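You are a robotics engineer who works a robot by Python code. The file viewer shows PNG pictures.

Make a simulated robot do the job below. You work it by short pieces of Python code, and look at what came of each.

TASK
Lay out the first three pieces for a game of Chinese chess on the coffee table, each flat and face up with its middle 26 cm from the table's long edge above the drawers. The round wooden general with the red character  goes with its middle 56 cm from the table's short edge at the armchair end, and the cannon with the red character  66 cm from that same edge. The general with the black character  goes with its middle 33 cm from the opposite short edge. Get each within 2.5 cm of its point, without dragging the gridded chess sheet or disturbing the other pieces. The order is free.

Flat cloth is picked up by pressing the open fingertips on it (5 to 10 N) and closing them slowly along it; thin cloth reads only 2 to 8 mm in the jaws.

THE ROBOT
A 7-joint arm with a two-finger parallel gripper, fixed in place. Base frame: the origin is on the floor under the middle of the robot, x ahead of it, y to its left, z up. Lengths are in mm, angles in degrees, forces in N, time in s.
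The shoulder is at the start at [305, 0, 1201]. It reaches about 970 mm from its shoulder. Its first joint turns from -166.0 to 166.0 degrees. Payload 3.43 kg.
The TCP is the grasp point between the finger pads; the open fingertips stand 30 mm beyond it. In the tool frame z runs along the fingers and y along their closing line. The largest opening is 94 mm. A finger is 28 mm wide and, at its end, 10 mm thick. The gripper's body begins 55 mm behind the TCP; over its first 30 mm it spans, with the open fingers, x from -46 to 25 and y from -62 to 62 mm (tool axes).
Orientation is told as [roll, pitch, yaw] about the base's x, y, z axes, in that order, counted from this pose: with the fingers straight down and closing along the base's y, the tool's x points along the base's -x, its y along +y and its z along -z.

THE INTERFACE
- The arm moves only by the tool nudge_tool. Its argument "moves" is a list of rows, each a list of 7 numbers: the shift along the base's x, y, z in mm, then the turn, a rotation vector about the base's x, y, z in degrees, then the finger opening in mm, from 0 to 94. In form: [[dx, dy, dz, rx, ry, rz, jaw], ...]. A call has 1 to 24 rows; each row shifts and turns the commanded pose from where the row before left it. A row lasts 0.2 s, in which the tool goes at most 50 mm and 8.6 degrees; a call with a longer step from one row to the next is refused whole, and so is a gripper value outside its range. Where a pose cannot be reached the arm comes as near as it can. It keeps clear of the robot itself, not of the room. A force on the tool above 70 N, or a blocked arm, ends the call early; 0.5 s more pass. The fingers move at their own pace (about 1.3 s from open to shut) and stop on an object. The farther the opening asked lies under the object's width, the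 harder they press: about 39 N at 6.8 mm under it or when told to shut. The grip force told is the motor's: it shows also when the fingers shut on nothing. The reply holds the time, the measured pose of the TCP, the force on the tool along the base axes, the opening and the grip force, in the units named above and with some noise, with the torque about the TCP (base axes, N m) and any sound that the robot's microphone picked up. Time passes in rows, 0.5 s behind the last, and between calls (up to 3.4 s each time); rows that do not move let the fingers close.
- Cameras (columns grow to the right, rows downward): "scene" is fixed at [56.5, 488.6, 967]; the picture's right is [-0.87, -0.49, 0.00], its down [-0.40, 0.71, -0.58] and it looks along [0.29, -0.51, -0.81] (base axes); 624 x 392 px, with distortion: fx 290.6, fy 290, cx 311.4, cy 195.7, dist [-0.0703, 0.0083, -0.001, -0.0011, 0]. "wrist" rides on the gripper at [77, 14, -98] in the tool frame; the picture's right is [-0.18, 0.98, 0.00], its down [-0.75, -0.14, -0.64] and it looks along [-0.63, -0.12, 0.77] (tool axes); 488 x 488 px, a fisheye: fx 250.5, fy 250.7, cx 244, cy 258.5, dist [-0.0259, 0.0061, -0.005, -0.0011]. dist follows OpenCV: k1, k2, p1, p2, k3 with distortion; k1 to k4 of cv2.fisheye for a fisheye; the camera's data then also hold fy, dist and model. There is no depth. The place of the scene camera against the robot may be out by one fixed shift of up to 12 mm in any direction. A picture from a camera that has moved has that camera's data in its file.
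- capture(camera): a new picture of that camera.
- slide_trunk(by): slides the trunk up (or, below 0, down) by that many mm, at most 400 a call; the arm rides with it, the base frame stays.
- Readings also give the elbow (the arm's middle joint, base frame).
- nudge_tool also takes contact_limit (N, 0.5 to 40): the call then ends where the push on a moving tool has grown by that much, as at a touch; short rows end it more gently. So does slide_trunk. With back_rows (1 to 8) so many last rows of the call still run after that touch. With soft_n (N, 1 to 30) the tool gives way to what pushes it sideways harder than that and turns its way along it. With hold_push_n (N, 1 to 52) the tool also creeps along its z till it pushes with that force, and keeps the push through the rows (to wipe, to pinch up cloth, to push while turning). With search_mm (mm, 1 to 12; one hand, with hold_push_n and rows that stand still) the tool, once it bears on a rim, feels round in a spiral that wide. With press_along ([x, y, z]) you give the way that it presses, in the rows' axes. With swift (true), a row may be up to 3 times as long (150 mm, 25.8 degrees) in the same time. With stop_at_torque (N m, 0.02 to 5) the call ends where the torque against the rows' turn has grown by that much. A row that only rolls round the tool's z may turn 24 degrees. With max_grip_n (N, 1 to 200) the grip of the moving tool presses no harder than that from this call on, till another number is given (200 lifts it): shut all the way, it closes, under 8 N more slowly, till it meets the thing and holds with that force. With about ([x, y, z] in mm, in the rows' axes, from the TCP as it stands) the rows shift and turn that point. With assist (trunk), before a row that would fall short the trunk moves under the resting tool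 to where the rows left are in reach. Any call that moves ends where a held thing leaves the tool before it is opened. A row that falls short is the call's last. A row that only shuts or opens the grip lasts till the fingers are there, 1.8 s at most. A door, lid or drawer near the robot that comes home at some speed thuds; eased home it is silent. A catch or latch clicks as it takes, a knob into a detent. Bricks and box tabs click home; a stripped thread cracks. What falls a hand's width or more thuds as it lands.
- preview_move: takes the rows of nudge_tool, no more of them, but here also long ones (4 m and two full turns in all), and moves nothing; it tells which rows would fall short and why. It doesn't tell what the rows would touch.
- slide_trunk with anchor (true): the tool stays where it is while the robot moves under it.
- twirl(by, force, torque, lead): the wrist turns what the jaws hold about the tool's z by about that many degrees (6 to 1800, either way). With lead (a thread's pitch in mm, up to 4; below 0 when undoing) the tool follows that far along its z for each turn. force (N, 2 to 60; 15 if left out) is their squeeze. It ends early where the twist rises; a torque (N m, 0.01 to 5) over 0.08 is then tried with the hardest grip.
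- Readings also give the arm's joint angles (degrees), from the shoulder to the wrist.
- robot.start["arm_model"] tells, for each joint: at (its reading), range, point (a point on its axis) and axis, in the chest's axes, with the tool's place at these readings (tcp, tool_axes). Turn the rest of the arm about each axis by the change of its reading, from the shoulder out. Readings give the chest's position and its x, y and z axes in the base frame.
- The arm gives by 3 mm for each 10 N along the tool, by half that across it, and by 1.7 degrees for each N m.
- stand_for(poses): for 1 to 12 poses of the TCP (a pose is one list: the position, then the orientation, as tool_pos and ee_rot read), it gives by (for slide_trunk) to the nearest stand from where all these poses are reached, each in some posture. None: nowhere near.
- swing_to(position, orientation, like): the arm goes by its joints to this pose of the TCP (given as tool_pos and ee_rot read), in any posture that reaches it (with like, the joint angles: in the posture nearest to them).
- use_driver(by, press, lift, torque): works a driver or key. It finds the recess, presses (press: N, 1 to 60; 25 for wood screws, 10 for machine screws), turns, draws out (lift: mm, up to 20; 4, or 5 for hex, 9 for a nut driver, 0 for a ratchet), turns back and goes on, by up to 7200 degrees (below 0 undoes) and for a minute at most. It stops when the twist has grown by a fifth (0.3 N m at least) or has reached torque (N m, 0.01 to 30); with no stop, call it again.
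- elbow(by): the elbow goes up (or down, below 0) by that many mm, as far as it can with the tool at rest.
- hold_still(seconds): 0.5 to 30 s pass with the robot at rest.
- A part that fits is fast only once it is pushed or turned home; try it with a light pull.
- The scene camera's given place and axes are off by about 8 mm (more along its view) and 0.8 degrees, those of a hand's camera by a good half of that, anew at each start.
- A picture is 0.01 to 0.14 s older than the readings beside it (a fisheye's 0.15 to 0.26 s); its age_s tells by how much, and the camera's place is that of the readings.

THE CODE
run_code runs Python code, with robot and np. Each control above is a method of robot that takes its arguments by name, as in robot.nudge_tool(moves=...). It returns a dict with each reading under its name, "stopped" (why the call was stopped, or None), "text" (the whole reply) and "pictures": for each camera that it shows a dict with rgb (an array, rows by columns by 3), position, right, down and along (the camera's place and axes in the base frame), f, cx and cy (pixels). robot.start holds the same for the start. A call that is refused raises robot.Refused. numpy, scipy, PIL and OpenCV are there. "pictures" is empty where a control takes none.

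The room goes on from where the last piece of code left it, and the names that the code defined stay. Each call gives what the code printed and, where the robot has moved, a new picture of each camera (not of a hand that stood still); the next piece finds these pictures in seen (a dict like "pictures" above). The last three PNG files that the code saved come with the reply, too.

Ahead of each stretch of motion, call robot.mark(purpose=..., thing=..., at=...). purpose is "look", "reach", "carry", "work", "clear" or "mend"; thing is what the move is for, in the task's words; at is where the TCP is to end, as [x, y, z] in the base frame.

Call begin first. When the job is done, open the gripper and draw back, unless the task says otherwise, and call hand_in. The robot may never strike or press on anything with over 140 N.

Request:
begin()

```text
The code runs in /workdir/runs/start0.
time_s: 0.0
tool_pos: [380.7, 353.7, 695.6]
ee_rot: [0.0, 0.1, 0.0]
contact_force: [0.2, 0.1, -0.7]
torque: [0.02, 0.01, -0.03]
finger_gap: 93.8
grasp_force: 0.1
joint angles: [-73.7, -3.1, -4.3, 116.3, -0.3, -113.2, 77.8]
elbow: [309.3, 18.1, 795.1]
trunk travel left (down, up): [-316.0, 174.0]
chest position: [306.8, 0.7, 1200.1]
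chest axes: [[1.0, -0.0002, -0.0011], [0.0002, 1.0, -0.0006], [0.0011, 0.0006, 1.0]]
at 0 s; pictures: scene, wrist
```

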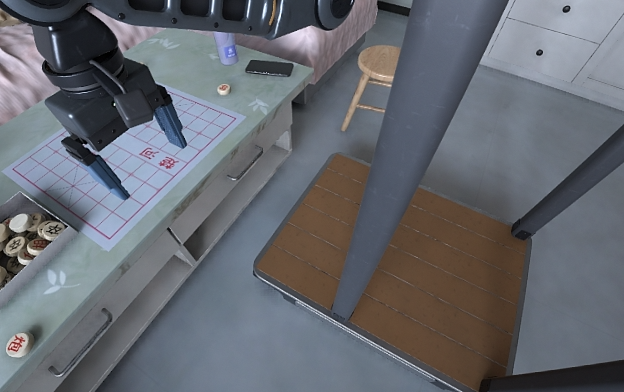

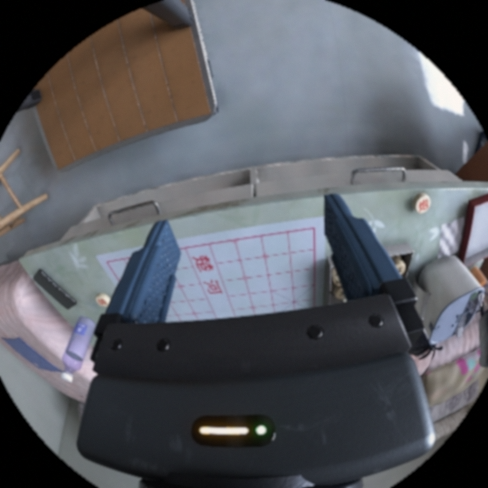

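```python
import cv2, numpy as np
from PIL import Image
S=robot.start
print(S.keys())
print(S['text'])
print(S['arm_model'])
for k,p in S['pictures'].items():
    print(k,{a:b for a,b in p.items() if a!='rgb'})
    im=Image.fromarray(p['rgb']); im.resize((im.width*3,im.height*3),Image.LANCZOS).save(k+'0.png')
```

```text
dict_keys(['stopped', 'text', 'time_s', 'tool_pos', 'ee_rot', 'contact_force', 'torque', 'finger_gap', 'grasp_force', 'joint angles', 'elbow', 'trunk travel left (down, up)', 'chest position', 'chest axes', 'pictures', 'arm_model'])
time_s: 0.0
tool_pos: [380.7, 353.7, 695.6]
ee_rot: [0.0, 0.1, 0.0]
contact_force: [0.2, 0.1, -0.7]
torque: [0.02, 0.01, -0.03]
finger_gap: 93.8
grasp_force: 0.1
joint angles: [-73.7, -3.1, -4.3, 116.3, -0.3, -113.2, 77.8]
elbow: [309.3, 18.1, 795.1]
trunk travel left (down, up): [-316.0, 174.0]
chest position: [306.8, 0.7, 1200.1]
chest axes: [[1.0, -0.0002, -0.0011], [0.0002, 1.0, -0.0006], [0.0011, 0.0006, 1.0]]
{'at': [-73.65, -3.09, -4.26, 116.33, -0.26, -113.25, 77.81], 'range': [[-164.0, 164.0], [-84.0, 124.0], [-147.0, 147.0], [2.0, 147.0], [-164.0, 164.0], [-115.0, 115.0], [-172.0, 172.0]], 'point': [[-1.4, -0.8, 101.2], [-1.3, -0.7, 1.2], [-3.0, -6.9, -119.5], [1.2, 16.8, -403.1], [26.5, 134.6, -393.8], [73.5, 352.6, -297.7], [73.6, 352.7, -367.7]], 'axis': [[0.0011, 0.0006, -1.0], [0.9596, -0.2815, 0.0009], [-0.0141, -0.0511, -0.9986], [0.9778, -0.2096, -0.0031], [0.1937, 0.8978, 0.3955], [0.9774, -0.2114, 0.0011], [0.0012, 0.0006, -1.0]], 'slides': [False, False, False, False, False, False, False], 'tcp': [73.8, 352.8, -502.7], 'tool_axes': [[-1.0, 0.0002, -0.0012], [0.0002, 1.0, 0.0006], [0.0012, 0.0006, -1.0]]}
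scene {'position': array([ 56.5, 488.6, 967. ]), 'right': array([-0.8695, -0.494 ,  0.    ]), 'down': array([-0.4007,  0.7053, -0.5848]), 'along': array([ 0.2889, -0.5085, -0.8112]), 'f': 290.6, 'cx': 311.4, 'cy': 195.7, 'fy': 290.0, 'dist': array([-0.0703,  0.0083, -0.001 , -0.0011,  0.    ]), 'model': 'radial', 'age_s': 0.049}
wrist {'position': array([305.2, 368.4, 792.4]), 'right': array([ 1.841e-01,  9.829e-01, -1.000e-04]), 'down': array([ 0.7543, -0.1412,  0.6412]), 'along': array([ 0.6302, -0.1181, -0.7674]), 'f': 250.5, 'cx': 244.0, 'cy': 258.5, 'fy': 250.7, 'dist': array([-0.0259,  0.0061, -0.005 , -0.0011]), 'model': 'fisheye', 'age_s': 0.221}
at 0 s; pictures: scene0.png, wrist0.png
```

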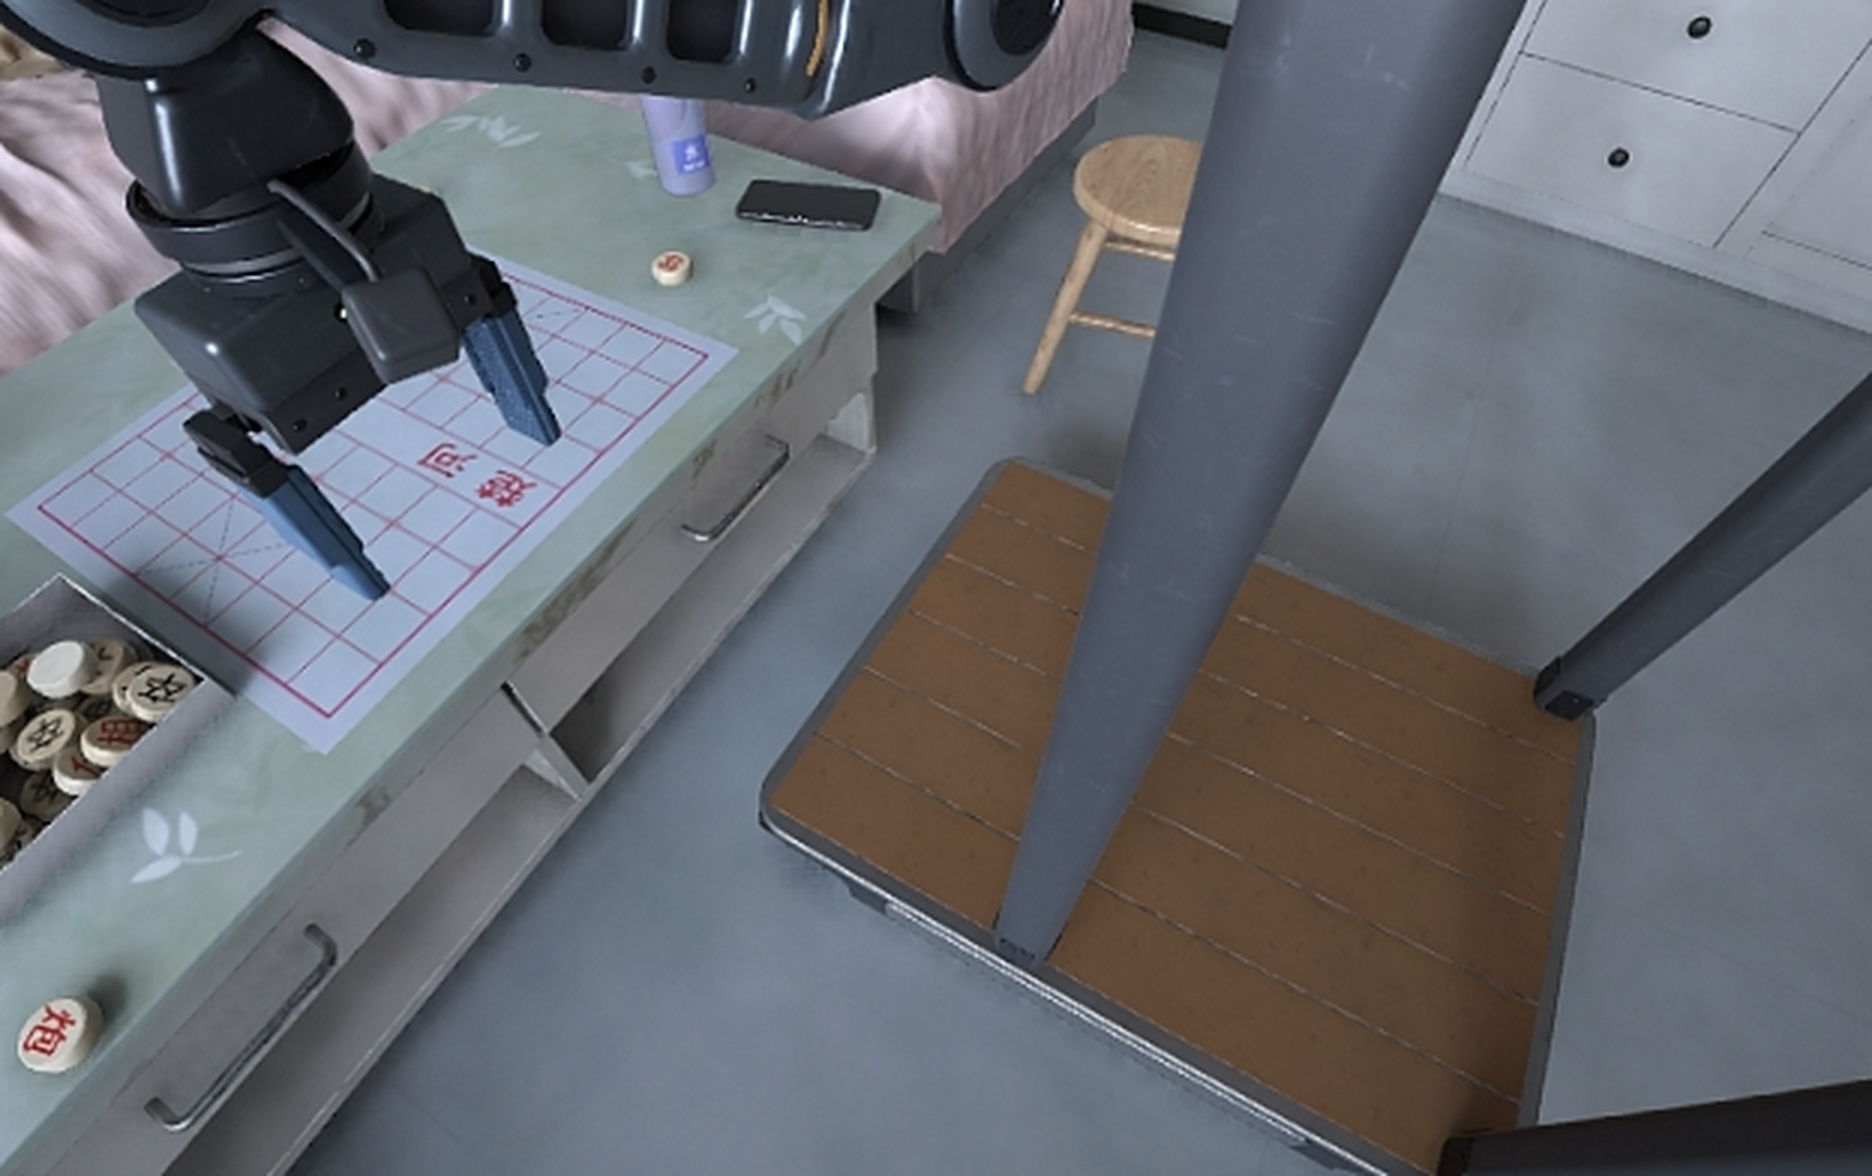

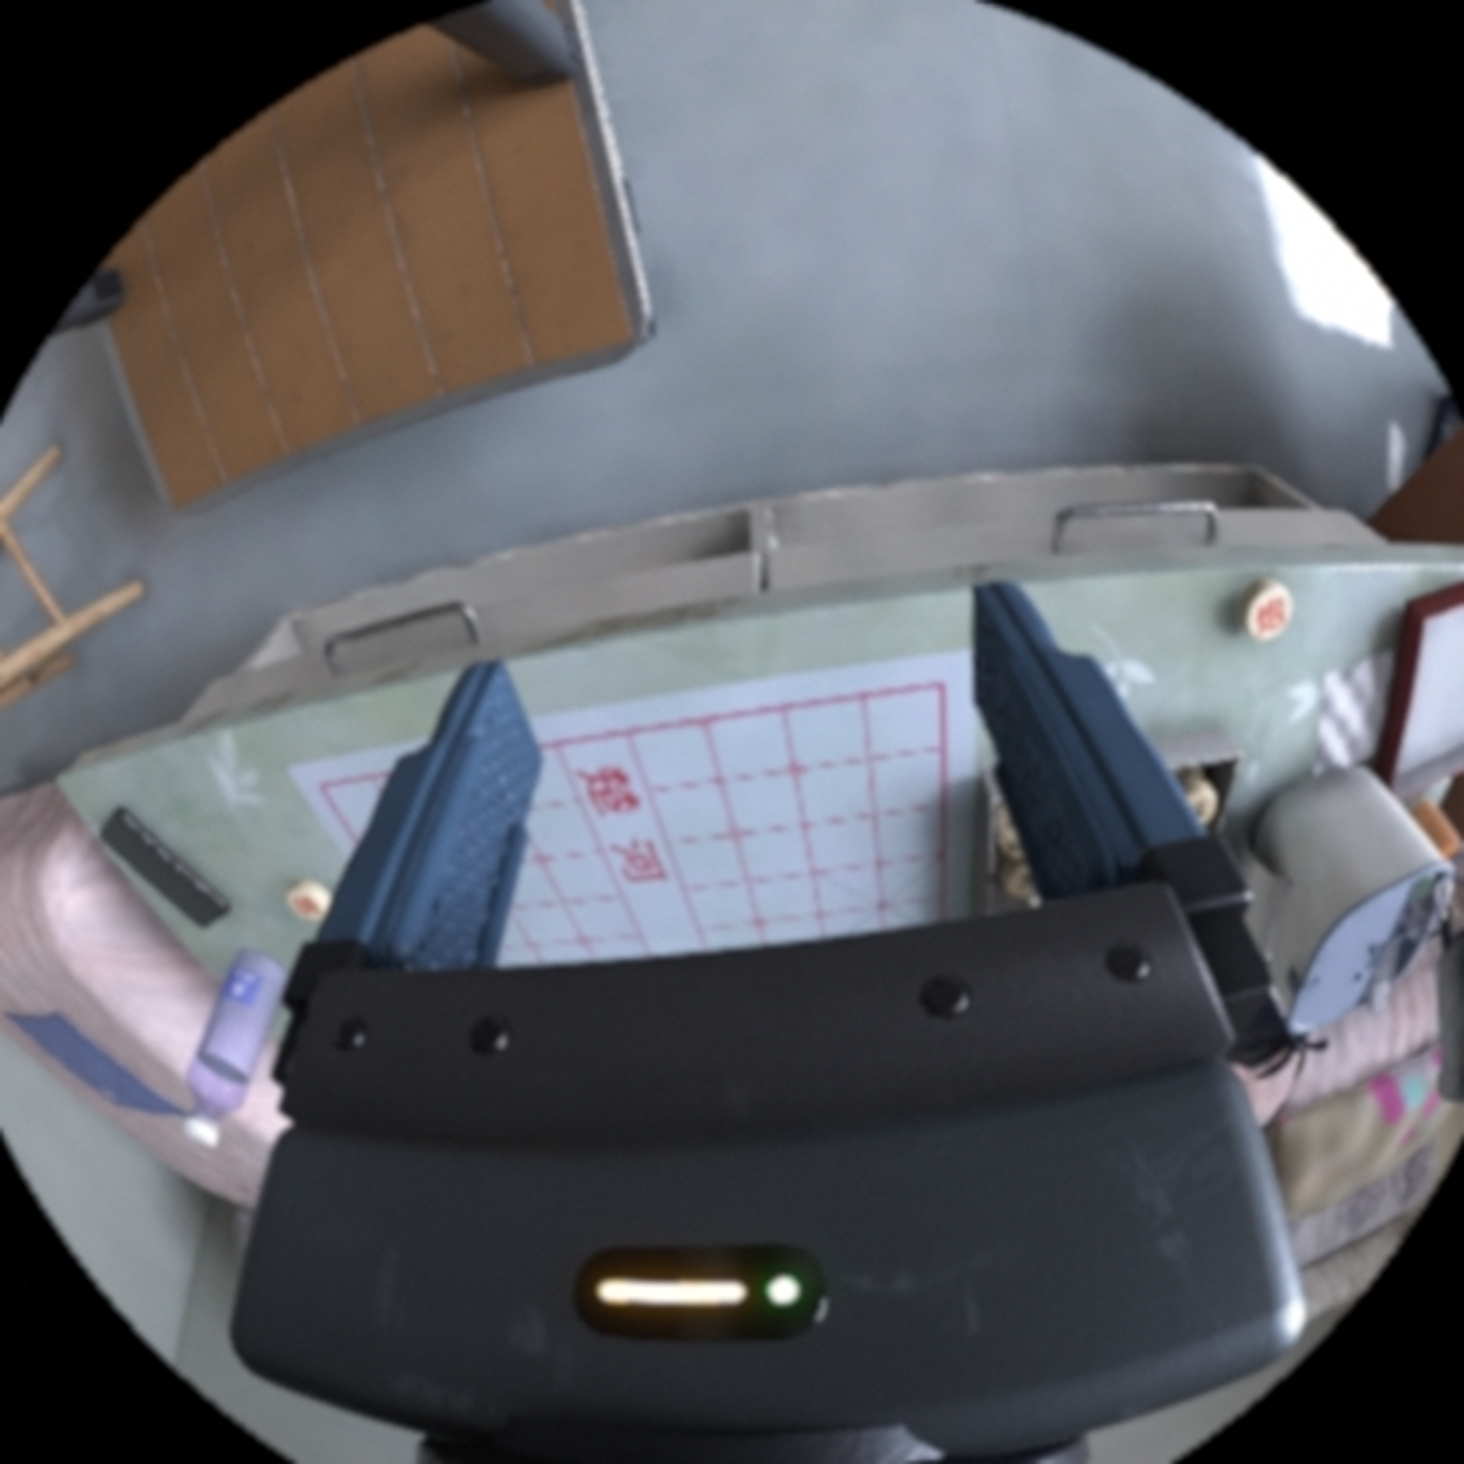

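```python
from scipy.spatial.transform import Rotation as Rot
from scipy.optimize import least_squares
def Kof(p): return np.array([[p['f'],0,p['cx']],[0,p['fy'],p['cy']],[0,0,1.]])
def Rof(p): return np.stack([p['right'],p['down'],p['along']],1)
def ray(p,uv):
    uv=np.array(uv,float).reshape(-1,1,2)
    if p['model']=='fisheye':
        x=(uv[:,0,0]-p['cx'])/p['f']; y=(uv[:,0,1]-p['cy'])/p['fy']
        td=np.hypot(x,y); t=td.copy(); k=p['dist']
        for _ in range(30):
            t=td/(1+k[0]*t**2+k[1]*t**4+k[2]*t**6+k[3]*t**8)
        d=np.stack([np.sin(t)*x/td,np.sin(t)*y/td,np.cos(t)],1)
    else:
        n=cv2.undistortPointsIter(uv,Kof(p),np.array(p['dist']),None,None,(3,100,1e-9))[:,0]
        d=np.c_[n,np.ones(len(n))]; d/=np.linalg.norm(d,axis=1)[:,None]
    return d@Rof(p).T
def proj(p,X):
    X=np.array(X,float).reshape(-1,3); c=(X-p['position'])@Rof(p); k=p['dist']
    if p['model']=='fisheye':
        r=np.hypot(c[:,0],c[:,1])+1e-9; t=np.arctan2(r,c[:,2]); td=t*(1+k[0]*t**2+k[1]*t**4+k[2]*t**6+k[3]*t**8)
        td=np.where(t>1.45,10,td)
        return np.c_[p['cx']+p['f']*td*c[:,0]/r,p['cy']+p['fy']*td*c[:,1]/r]
    x=c[:,0]/c[:,2]; y=c[:,1]/c[:,2]; r2=x*x+y*y; g=1+k[0]*r2+k[1]*r2**2+k[4]*r2**3
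    xd=x*g+2*k[2]*x*y+k[3]*(r2+2*x*x); yd=y*g+k[2]*(r2+2*y*y)+2*k[3]*x*y
    o=np.c_[p['cx']+p['f']*xd,p['cy']+p['fy']*yd]; o[c[:,2]<=0]=-1e4
    return o
def onz(p,uv,z):
    d=ray(p,uv); return p['position']+d*((z-p['position'][2])/d[:,2])[:,None]
def tri(*obs):
    A=np.zeros((3,3));b=np.zeros(3);L=[]
    for p,uv in obs:
        d=ray(p,uv)[0];M=np.eye(3)-np.outer(d,d);A+=M;b+=M@p['position'];L.append((M,p['position']))
    X=np.linalg.solve(A,b); return X.round(1),[round(float(np.linalg.norm(M@(X-o))),1) for M,o in L]
def u3(x,y,s=3): return ((x+.5)/s-.5,(y+.5)/s-.5)
def avg(cam,n=6):
    ps=[robot.capture(camera=cam)['pictures'][cam] for _ in range(n)]
    p=dict(ps[-1]); p['rgb']=np.mean([q['rgb'] for q in ps],0).round().astype(np.uint8)
    for k in ('position','right','down','along'): p[k]=np.mean([q[k] for q in ps],0)
    return p
def ortho(p,z,x0,x1,y0,y1,s=1.0):
    xs=np.arange(x1,x0,-1/s); ys=np.arange(y1,y0,-1/s)
    Y,X=np.meshgrid(ys,xs); uv=proj(p,np.c_[X.ravel(),Y.ravel(),np.full(X.size,z)]).astype(np.float32)
    return cv2.remap(p['rgb'],uv[:,0].reshape(X.shape),uv[:,1].reshape(X.shape),cv2.INTER_CUBIC)
def crop(p,u0,v0,u1,v1,s,name):
    Image.fromarray(p['rgb'][v0:v1,u0:u1]).resize(((u1-u0)*s,(v1-v0)*s),Image.BICUBIC).save(name)
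s0=avg('scene',4); w0=avg('wrist',4)
pairs={'grid near left':((329,717),(943,684)),'grid near right':((708,355),(322,786)),'sheet nr':((738,350),(290,767)),'cannon':((53,1033),(1270,612)),'redgen':((670,263),(306,902)),'corner':((941,206),(58,775))}
for k,(a,b) in pairs.items(): print(k,tri((s0,u3(*a)),(w0,u3(*b))))
crop(s0,110,15,330,135,7,'a.png')
crop(w0,380,130,488,400,5,'b.png')
```

```text
grid near left (array([580.5, 457.2, 404.7]), [7.0, 7.0])
grid near right (array([533.7,  54.8, 466.5]), [1.9, 1.9])
sheet nr (array([516.8,  34.3, 463.4]), [2.5, 2.5])
cannon (array([544. , 694.7, 417.9]), [5.5, 5.5])
redgen (array([ 6.128e+02, -6.000e-01,  4.972e+02]), [6.2, 6.2])
corner (array([ 489.2, -288.9,  439.7]), [7.6, 7.6])
at 0 s; pictures: a.png, b.png
```

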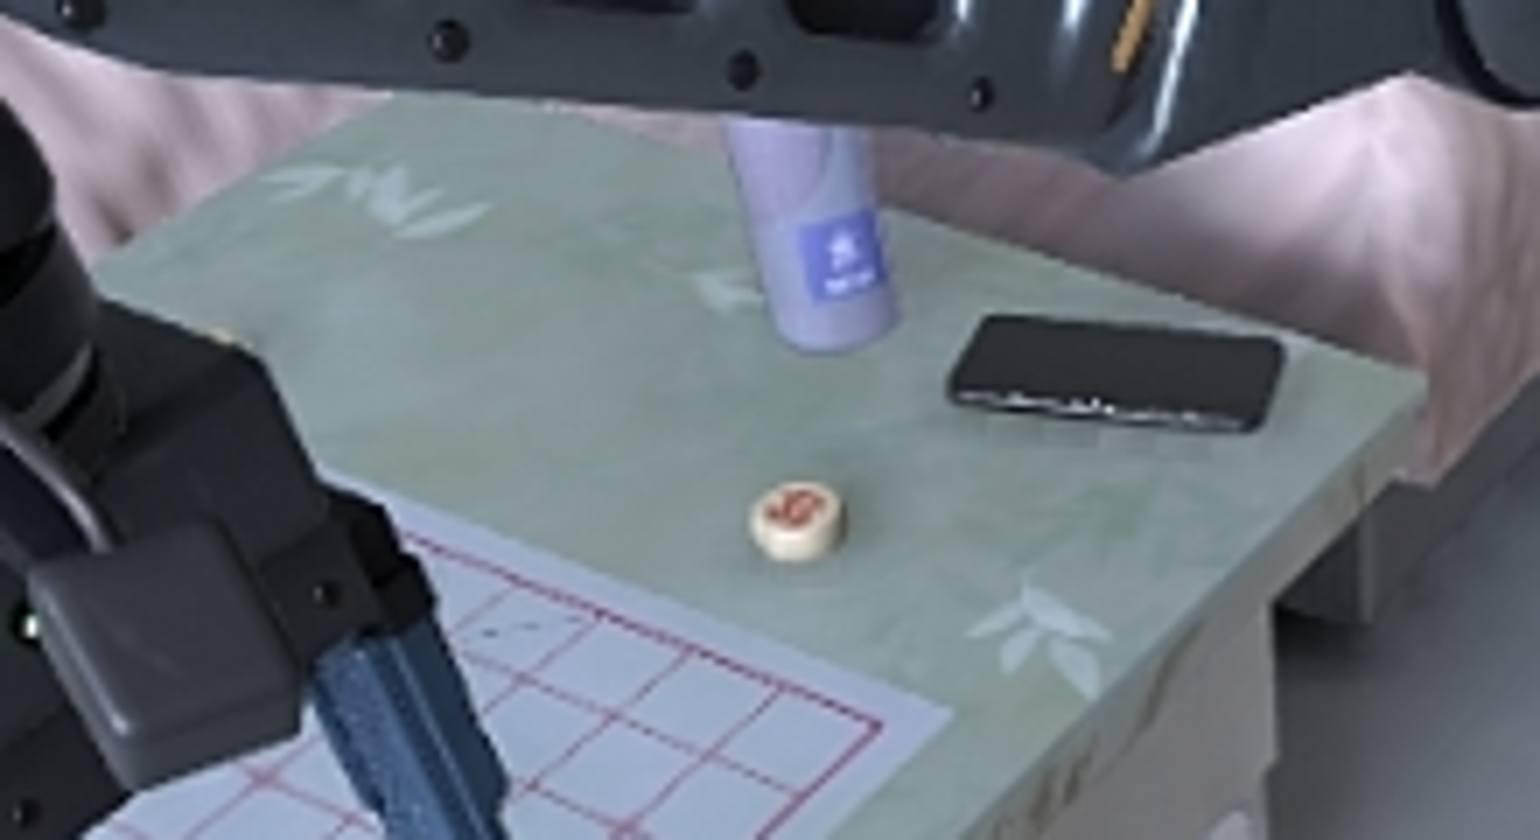

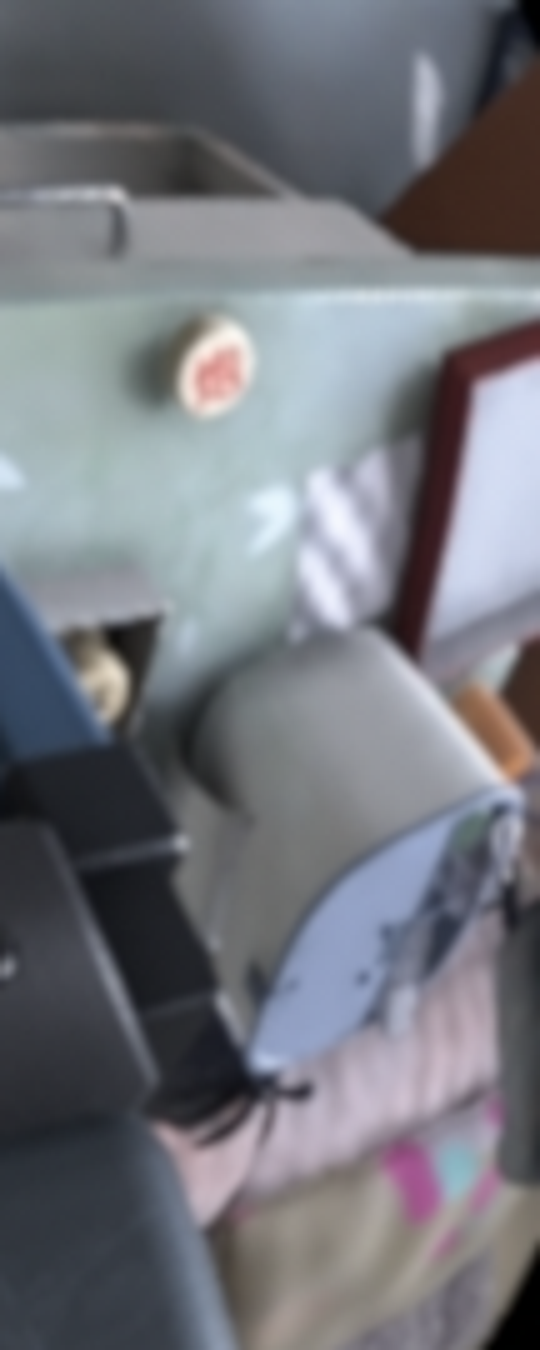

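```python
def grid(im,x0,x1,y0,y1,s=1.0,step=100):
    im=im.copy()
    for x in range(int(np.ceil(x0/step))*step,int(x1),step):
        r=int((x1-x)*s); cv2.line(im,(0,r),(im.shape[1],r),(255,255,0),1); cv2.putText(im,str(x),(2,r-2),0,.45,(255,0,0),1)
    for y in range(int(np.ceil(y0/step))*step,int(y1),step):
        c=int((y1-y)*s); cv2.line(im,(c,0),(c,im.shape[0]),(255,255,0),1); cv2.putText(im,str(y),(c+2,12),0,.45,(255,0,0),1)
    return im
B=(350,1200,-450,1250)
Image.fromarray(grid(ortho(s0,440,*B),*B)).save('a.png')
Image.fromarray(grid(ortho(w0,440,*B),*B)).save('b.png')
print(onz(s0,[u3(425,190)],458))
```

```text
[[1016.17488386  -29.43787051  458.        ]]
at 0 s; pictures: a.png, b.png
```

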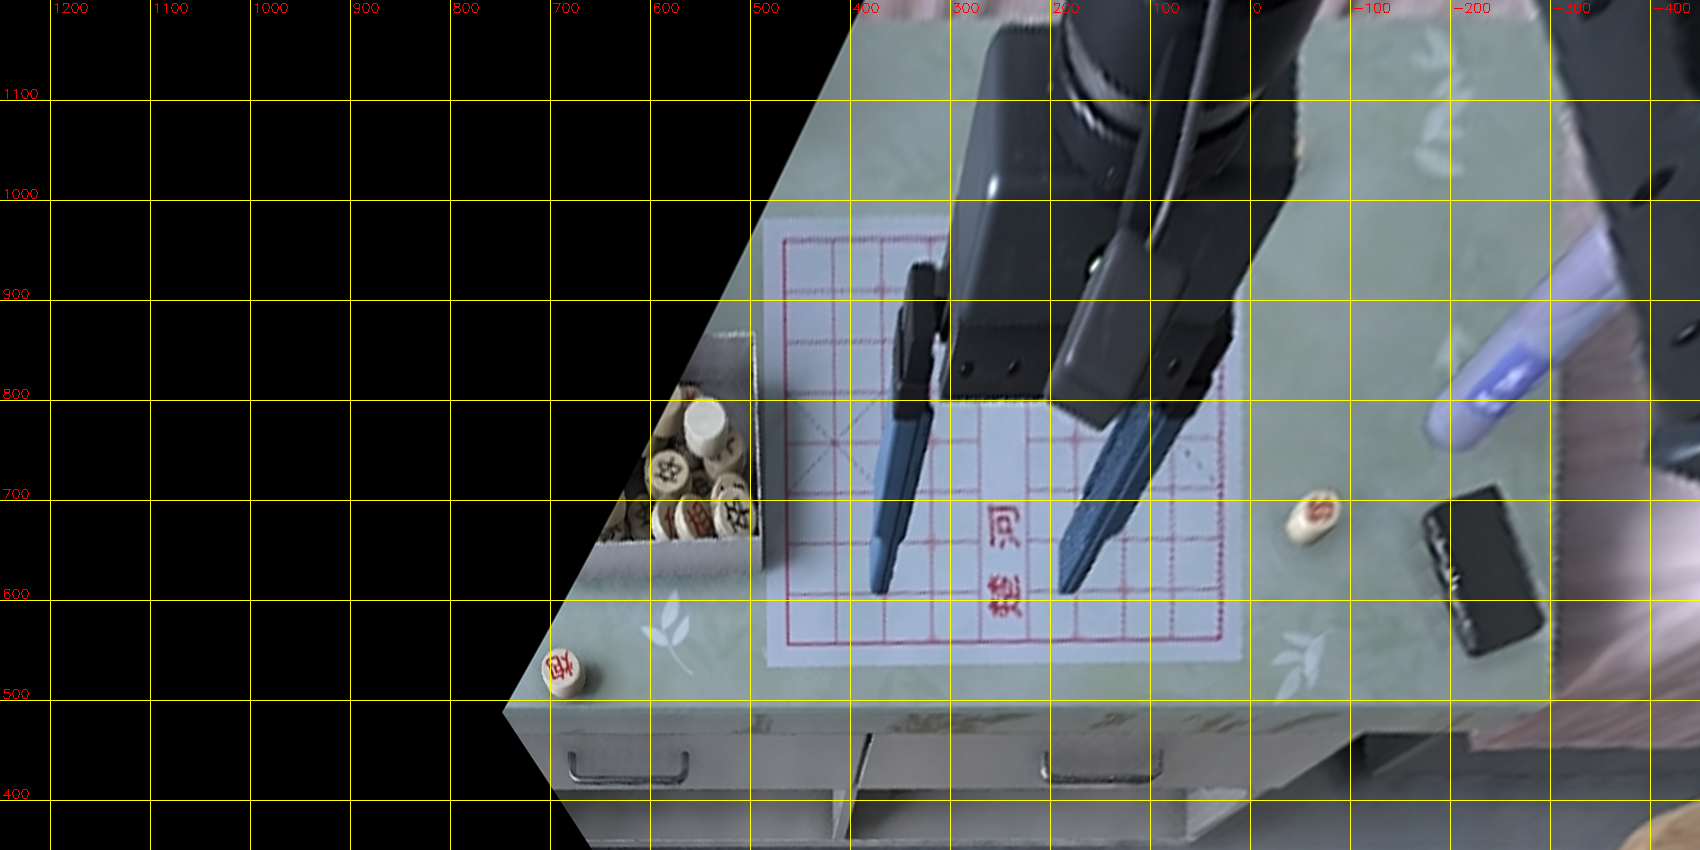

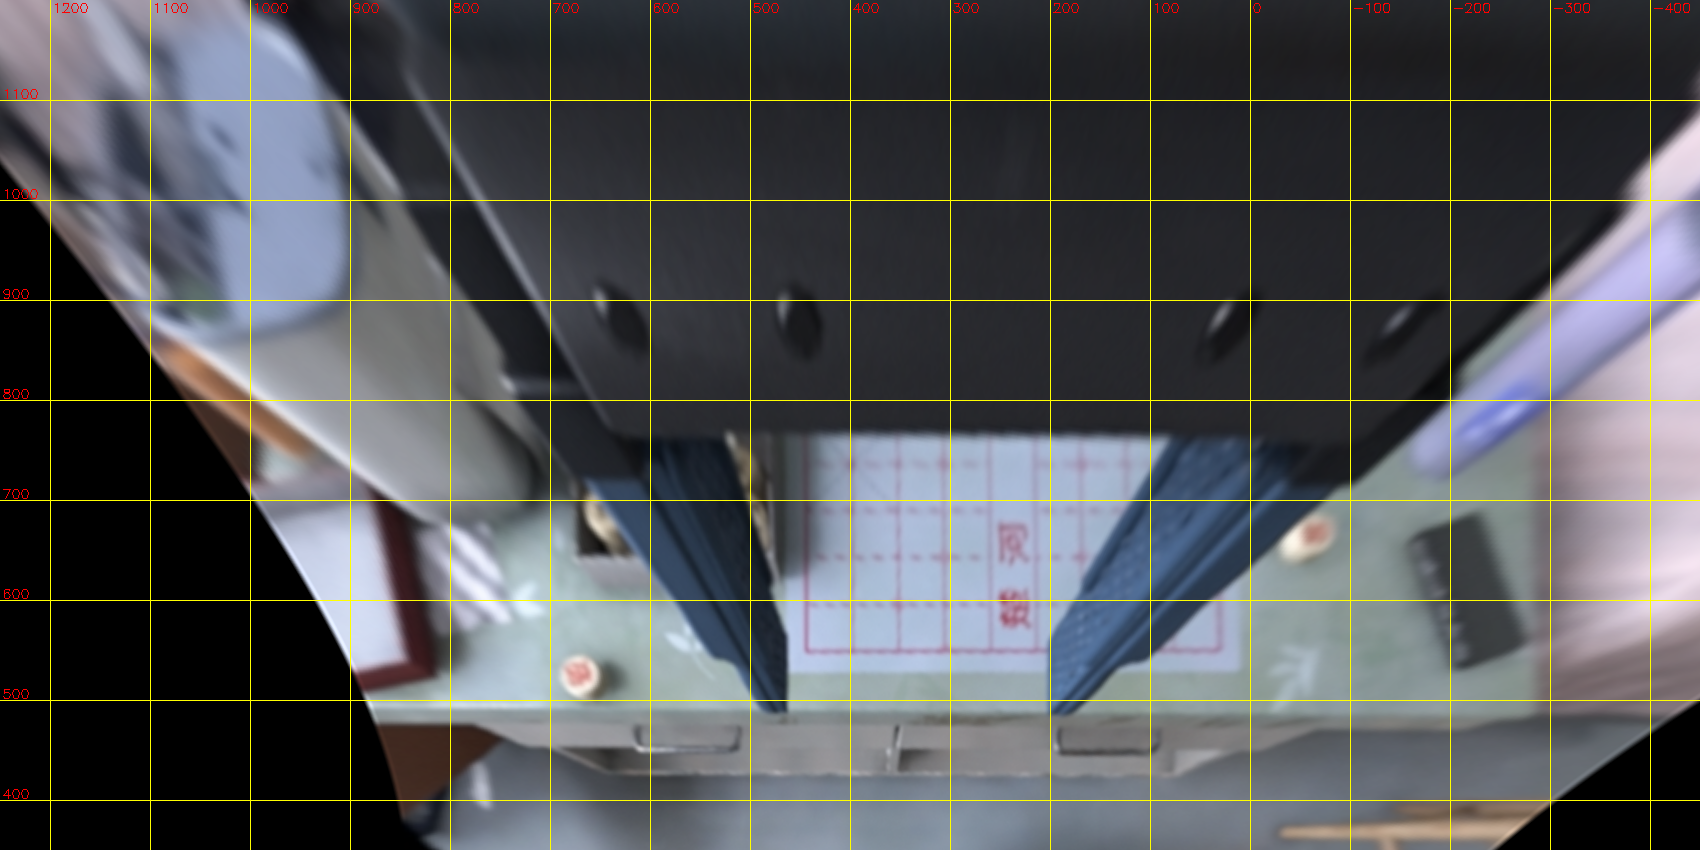

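```python
AM=S['arm_model']
R0=np.diag([-1.,1,-1])
def fk(q,chest):
    T=np.eye(4); pts=[]
    for i in range(7):
        a=np.array(AM['axis'][i]);a/=np.linalg.norm(a);p=np.array(AM['point'][i])
        pts.append(T[:3,:3]@p+T[:3,3]+chest)
        R=Rot.from_rotvec(a*np.radians(q[i]-AM['at'][i])).as_matrix()
        M=np.eye(4);M[:3,:3]=R;M[:3,3]=p-R@p;T=T@M
    return T[:3,:3]@np.array(AM['tcp'])+T[:3,3]+chest,T[:3,:3]@np.array(AM['tool_axes']).T,np.array(pts)
def E(rpy): return Rot.from_euler('xyz',rpy,degrees=True)
print(E([0,-15,60]).as_matrix()@R0)
for P in ([545,700,432,0,0,0],[545,700,432,0,-10,60],[545,700,432,0,-15,60],[545,700,432,0,-20,60],[1050,-50,432,0,0,0],[1050,-50,432,0,-15,0],[770,380,432,0,-15,30],[770,480,432,0,0,0],[690,-80,432,0,0,0],[770,-20,432,0,-15,0]):
    r=robot.stand_for(poses=[P]); print(P,r['text'])
rv=E([0,-15,60]).as_rotvec(degrees=True)
print(robot.preview_move(moves=[[120,280,110,*rv,70]])['text'])
```

```text
[[-4.82962913e-01 -8.66025404e-01  1.29409523e-01]
 [-8.36516304e-01  5.00000000e-01  2.24143868e-01]
 [-2.58819045e-01 -1.38777878e-17 -9.65925826e-01]]
[545, 700, 432, 0, 0, 0] by: None
[545, 700, 432, 0, -10, 60] by: None
[545, 700, 432, 0, -15, 60] by: None
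[545, 700, 432, 0, -20, 60] by: -300.0
[1050, -50, 432, 0, 0, 0] by: None
[1050, -50, 432, 0, -15, 0] by: None
[770, 380, 432, 0, -15, 30] by: -300.0
[770, 480, 432, 0, 0, 0] by: -300.0
[690, -80, 432, 0, 0, 0] by: -100.0
[770, -20, 432, 0, -15, 0] by: -200.0
every row is in reach
at 0 s; pictures: scene, wrist
```

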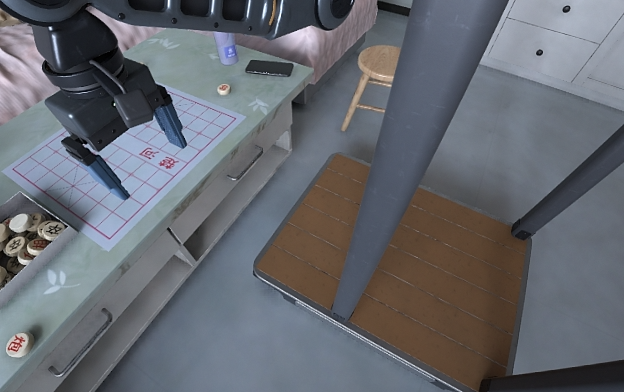

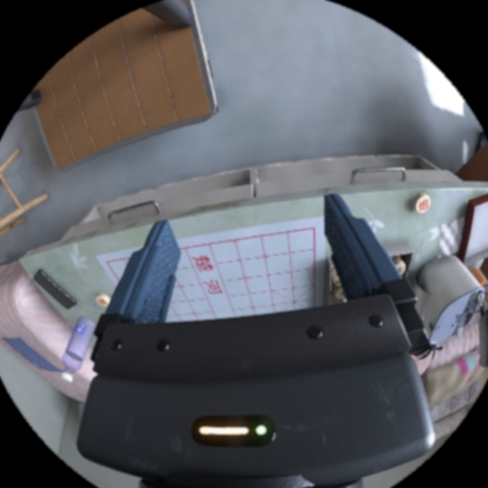

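```python
from scipy.interpolate import CubicSpline, PchipInterpolator
from scipy.spatial.transform import Slerp
last=S
def show(r):
    global last; last=r; print(r['text'])
def rows_to(pts,rpy=None,jaw=None,step=42,astep=7,nmin=2,rfrac=(0,1)):
    p0=np.array(last['tool_pos'],float); Ra=E(last['ee_rot']); Rb=Ra if rpy is None else E(rpy)
    P=np.vstack([p0,np.array(pts,float).reshape(-1,3)])
    for _ in range(4):   # round the corners
        if len(P)>2:
            Q=[P[0]]
            for i in range(len(P)-1):
                if i>0: Q.append(.75*P[i]+.25*P[i+1])
                if i<len(P)-2: Q.append(.25*P[i]+.75*P[i+1])
            P=np.array(Q+[P[-1]])
    s=np.r_[0,np.cumsum(np.linalg.norm(np.diff(P,axis=0),axis=1))]
    rv=(Rb*Ra.inv()).as_rotvec(degrees=True)
    for n in range(nmin,80):
        w=np.ones(n)
        if n>=3: w[0]=w[-1]=.5
        if n>=6: w[0]=w[-1]=.35; w[1]=w[-2]=.75
        t=np.r_[0,np.cumsum(w)]/w.sum()
        X=np.stack([np.interp(t*s[-1],s,P[:,k]) for k in range(3)],1)
        tr=np.clip((t-rfrac[0])/(rfrac[1]-rfrac[0]),0,1)
        d=np.diff(X,axis=0); a=np.diff(tr)[:,None]*rv
        if np.linalg.norm(d,axis=1).max()<=step and np.linalg.norm(a,axis=1).max()<=astep: break
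    return [[*map(float,d[i]),*map(float,a[i]),float(jaw)] for i in range(n)]
rows=rows_to([[515,650,800]],[0,-20,62],72)
print(len(rows),robot.preview_move(moves=rows)['text'])
robot.mark(purpose='reach',thing='cannon with the red character',at=[515,650,800])
show(robot.nudge_tool(moves=rows))
s1=avg('scene',4); w1=avg('wrist',4)
crop(s1,0,0,360,392,4,'a.png'); crop(w1,0,0,488,488,3,'b.png')
```

```text
12 every row is in reach
time_s: 3.0
tool_pos: [514.1, 648.7, 797.5]
ee_rot: [0.1, -20.1, 61.7]
contact_force: [-0.3, -0.5, -1.0]
torque: [0.0, -0.01, 0.0]
finger_gap: 72.0
grasp_force: 0.1
joint angles: [-66.8, 36.0, -10.7, 76.2, 1.2, -92.0, 15.1]
elbow: [403.4, 246.8, 898.4]
joints allow a turn about the tool's z of: [200.0, -230.0]
trunk travel left (down, up): [-316.0, 174.0]
chest position: [306.8, 1.3, 1200.5]
chest axes: [[1.0, 0.0, -0.0012], [0.0, 1.0, -0.0012], [0.0012, 0.0012, 1.0]]
at 3 s; pictures: scene, wrist, a.png, b.png
```

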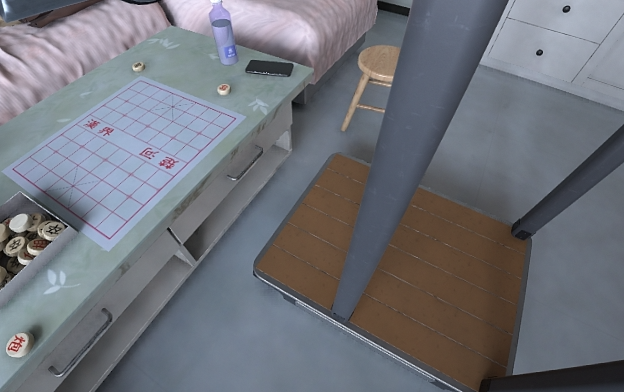

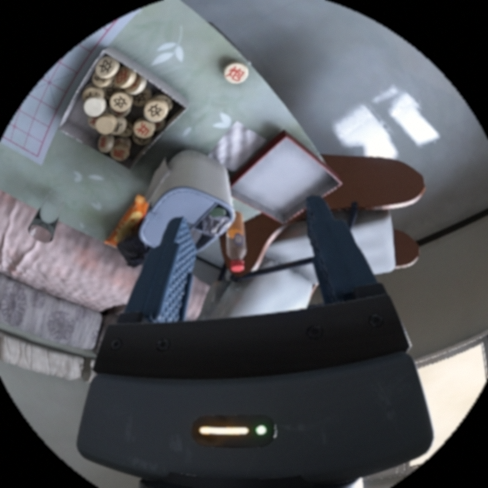

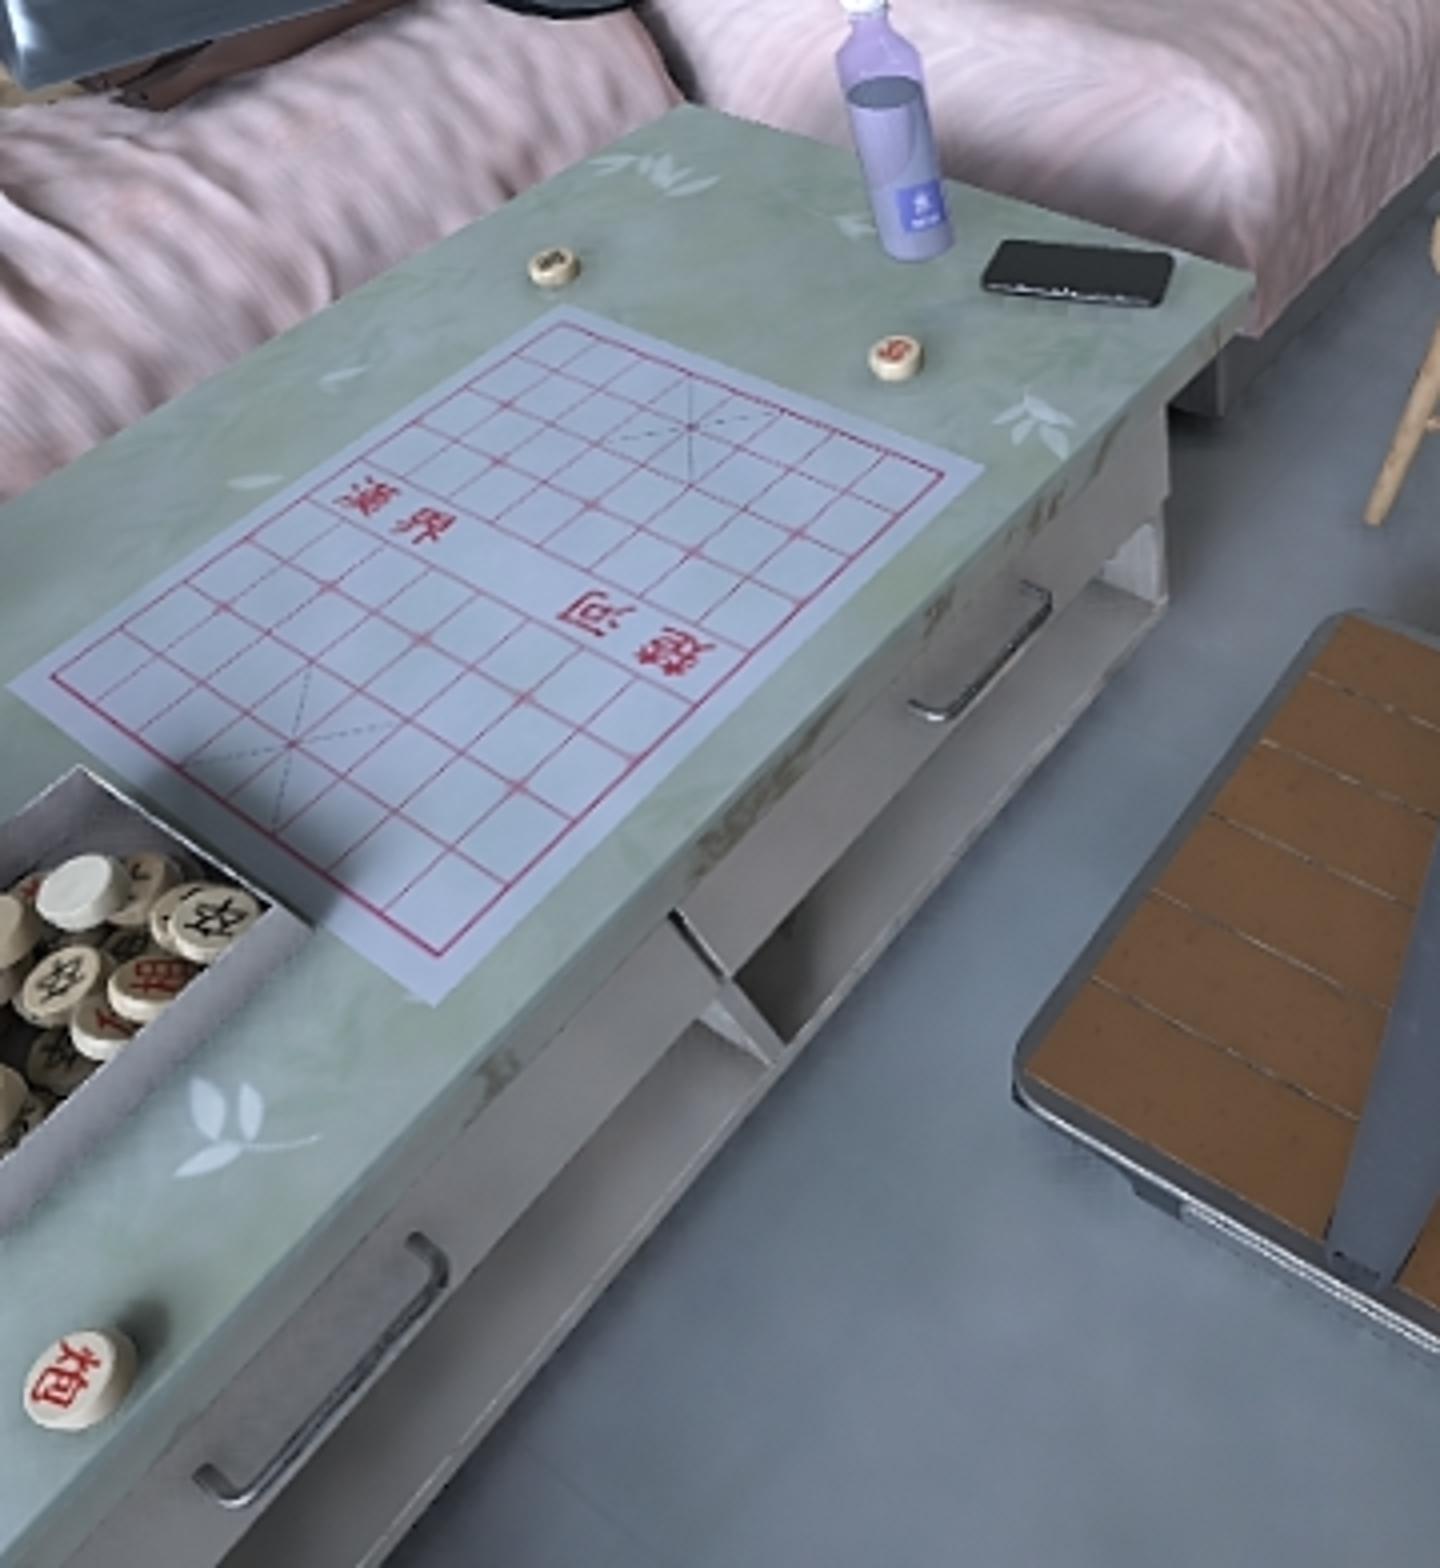

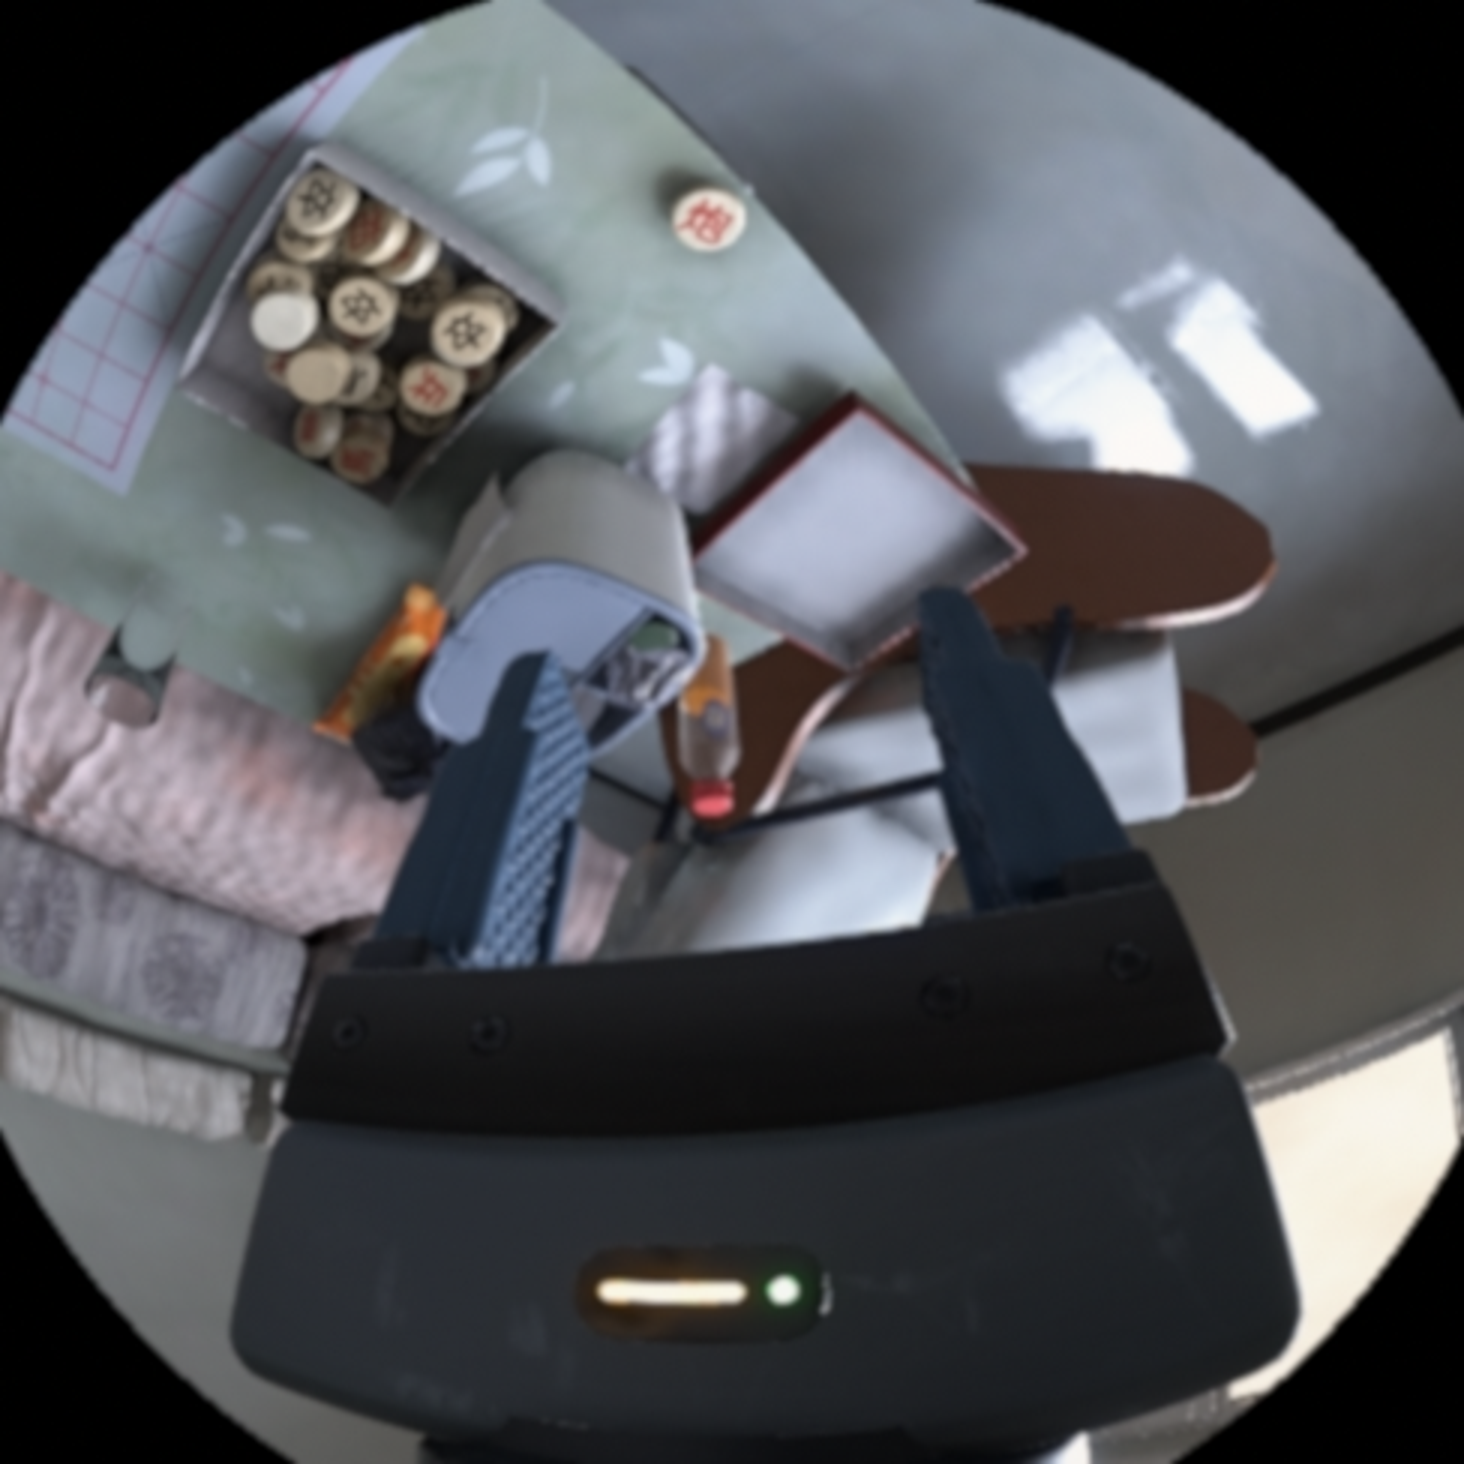

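```python
print('cannon',tri((s1,u3(65,1376,4)),(w0,u3(1270,612)),(w1,u3(709,222))),tri((w0,u3(1270,612)),(w1,u3(709,222))))
print('grid far left',tri((s1,u3(52,678,4)),(w1,u3(113,471))))
print('sheet far left',tri((s1,u3(7,687,4)),(w1,u3(124,495))))
print('palace',tri((s1,u3(292,744,4)),(w1,u3(148,247))))
print('leaf tip',tri((s1,u3(175,1176,4)),(w1,u3(456,193))))
print('box corner',tri((s1,u3(80,767,4)),(w1,u3(178,383))))
print('box corner2',tri((w0,u3(1240,757)),(w1,u3(560,322))))
print('lid corner',tri((w0,u3(1412,603)),(w1,u3(857,403))))
for z in (400,420,440):
    print(z,onz(w1,[u3(735,668),u3(785,637),u3(545,0),u3(800,250),u3(960,465)],z).round(0).tolist())
Image.fromarray(grid(ortho(w1,420,*B),*B)).save('b.png')
crop(s1,120,50,250,105,12,'a.png')
```

```text
cannon (array([523.6, 677.3, 443.1]), [11.7, 7.3, 5.7]) (array([522.1, 671.9, 440.5]), [2.6, 2.6])
grid far left (array([886.1, 467.8, 482. ]), [0.9, 0.9])
sheet far left (array([892.7, 486.2, 489.8]), [1.5, 1.5])
palace (array([723.1, 418. , 466.9]), [1.9, 1.9])
leaf tip (array([596.8, 586.7, 428.5]), [28.2, 28.2])
box corner (array([765.7, 493.9, 505.4]), [2.2, 2.2])
box corner2 (array([619.8, 657.7, 461.9]), [3.2, 3.2])
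lid corner (array([529.3, 836.6, 430.3]), [2.7, 2.7])
400 [[788.0, 1043.0, 400.0], [724.0, 1038.0, 400.0], [493.0, 505.0, 400.0], [495.0, 734.0, 400.0], [496.0, 955.0, 400.0]]
420 [[773.0, 1022.0, 420.0], [712.0, 1017.0, 420.0], [491.0, 507.0, 420.0], [494.0, 727.0, 420.0], [494.0, 939.0, 420.0]]
440 [[759.0, 1001.0, 440.0], [700.0, 997.0, 440.0], [489.0, 510.0, 440.0], [492.0, 720.0, 440.0], [492.0, 922.0, 440.0]]
at 3 s; pictures: b.png, a.png
```

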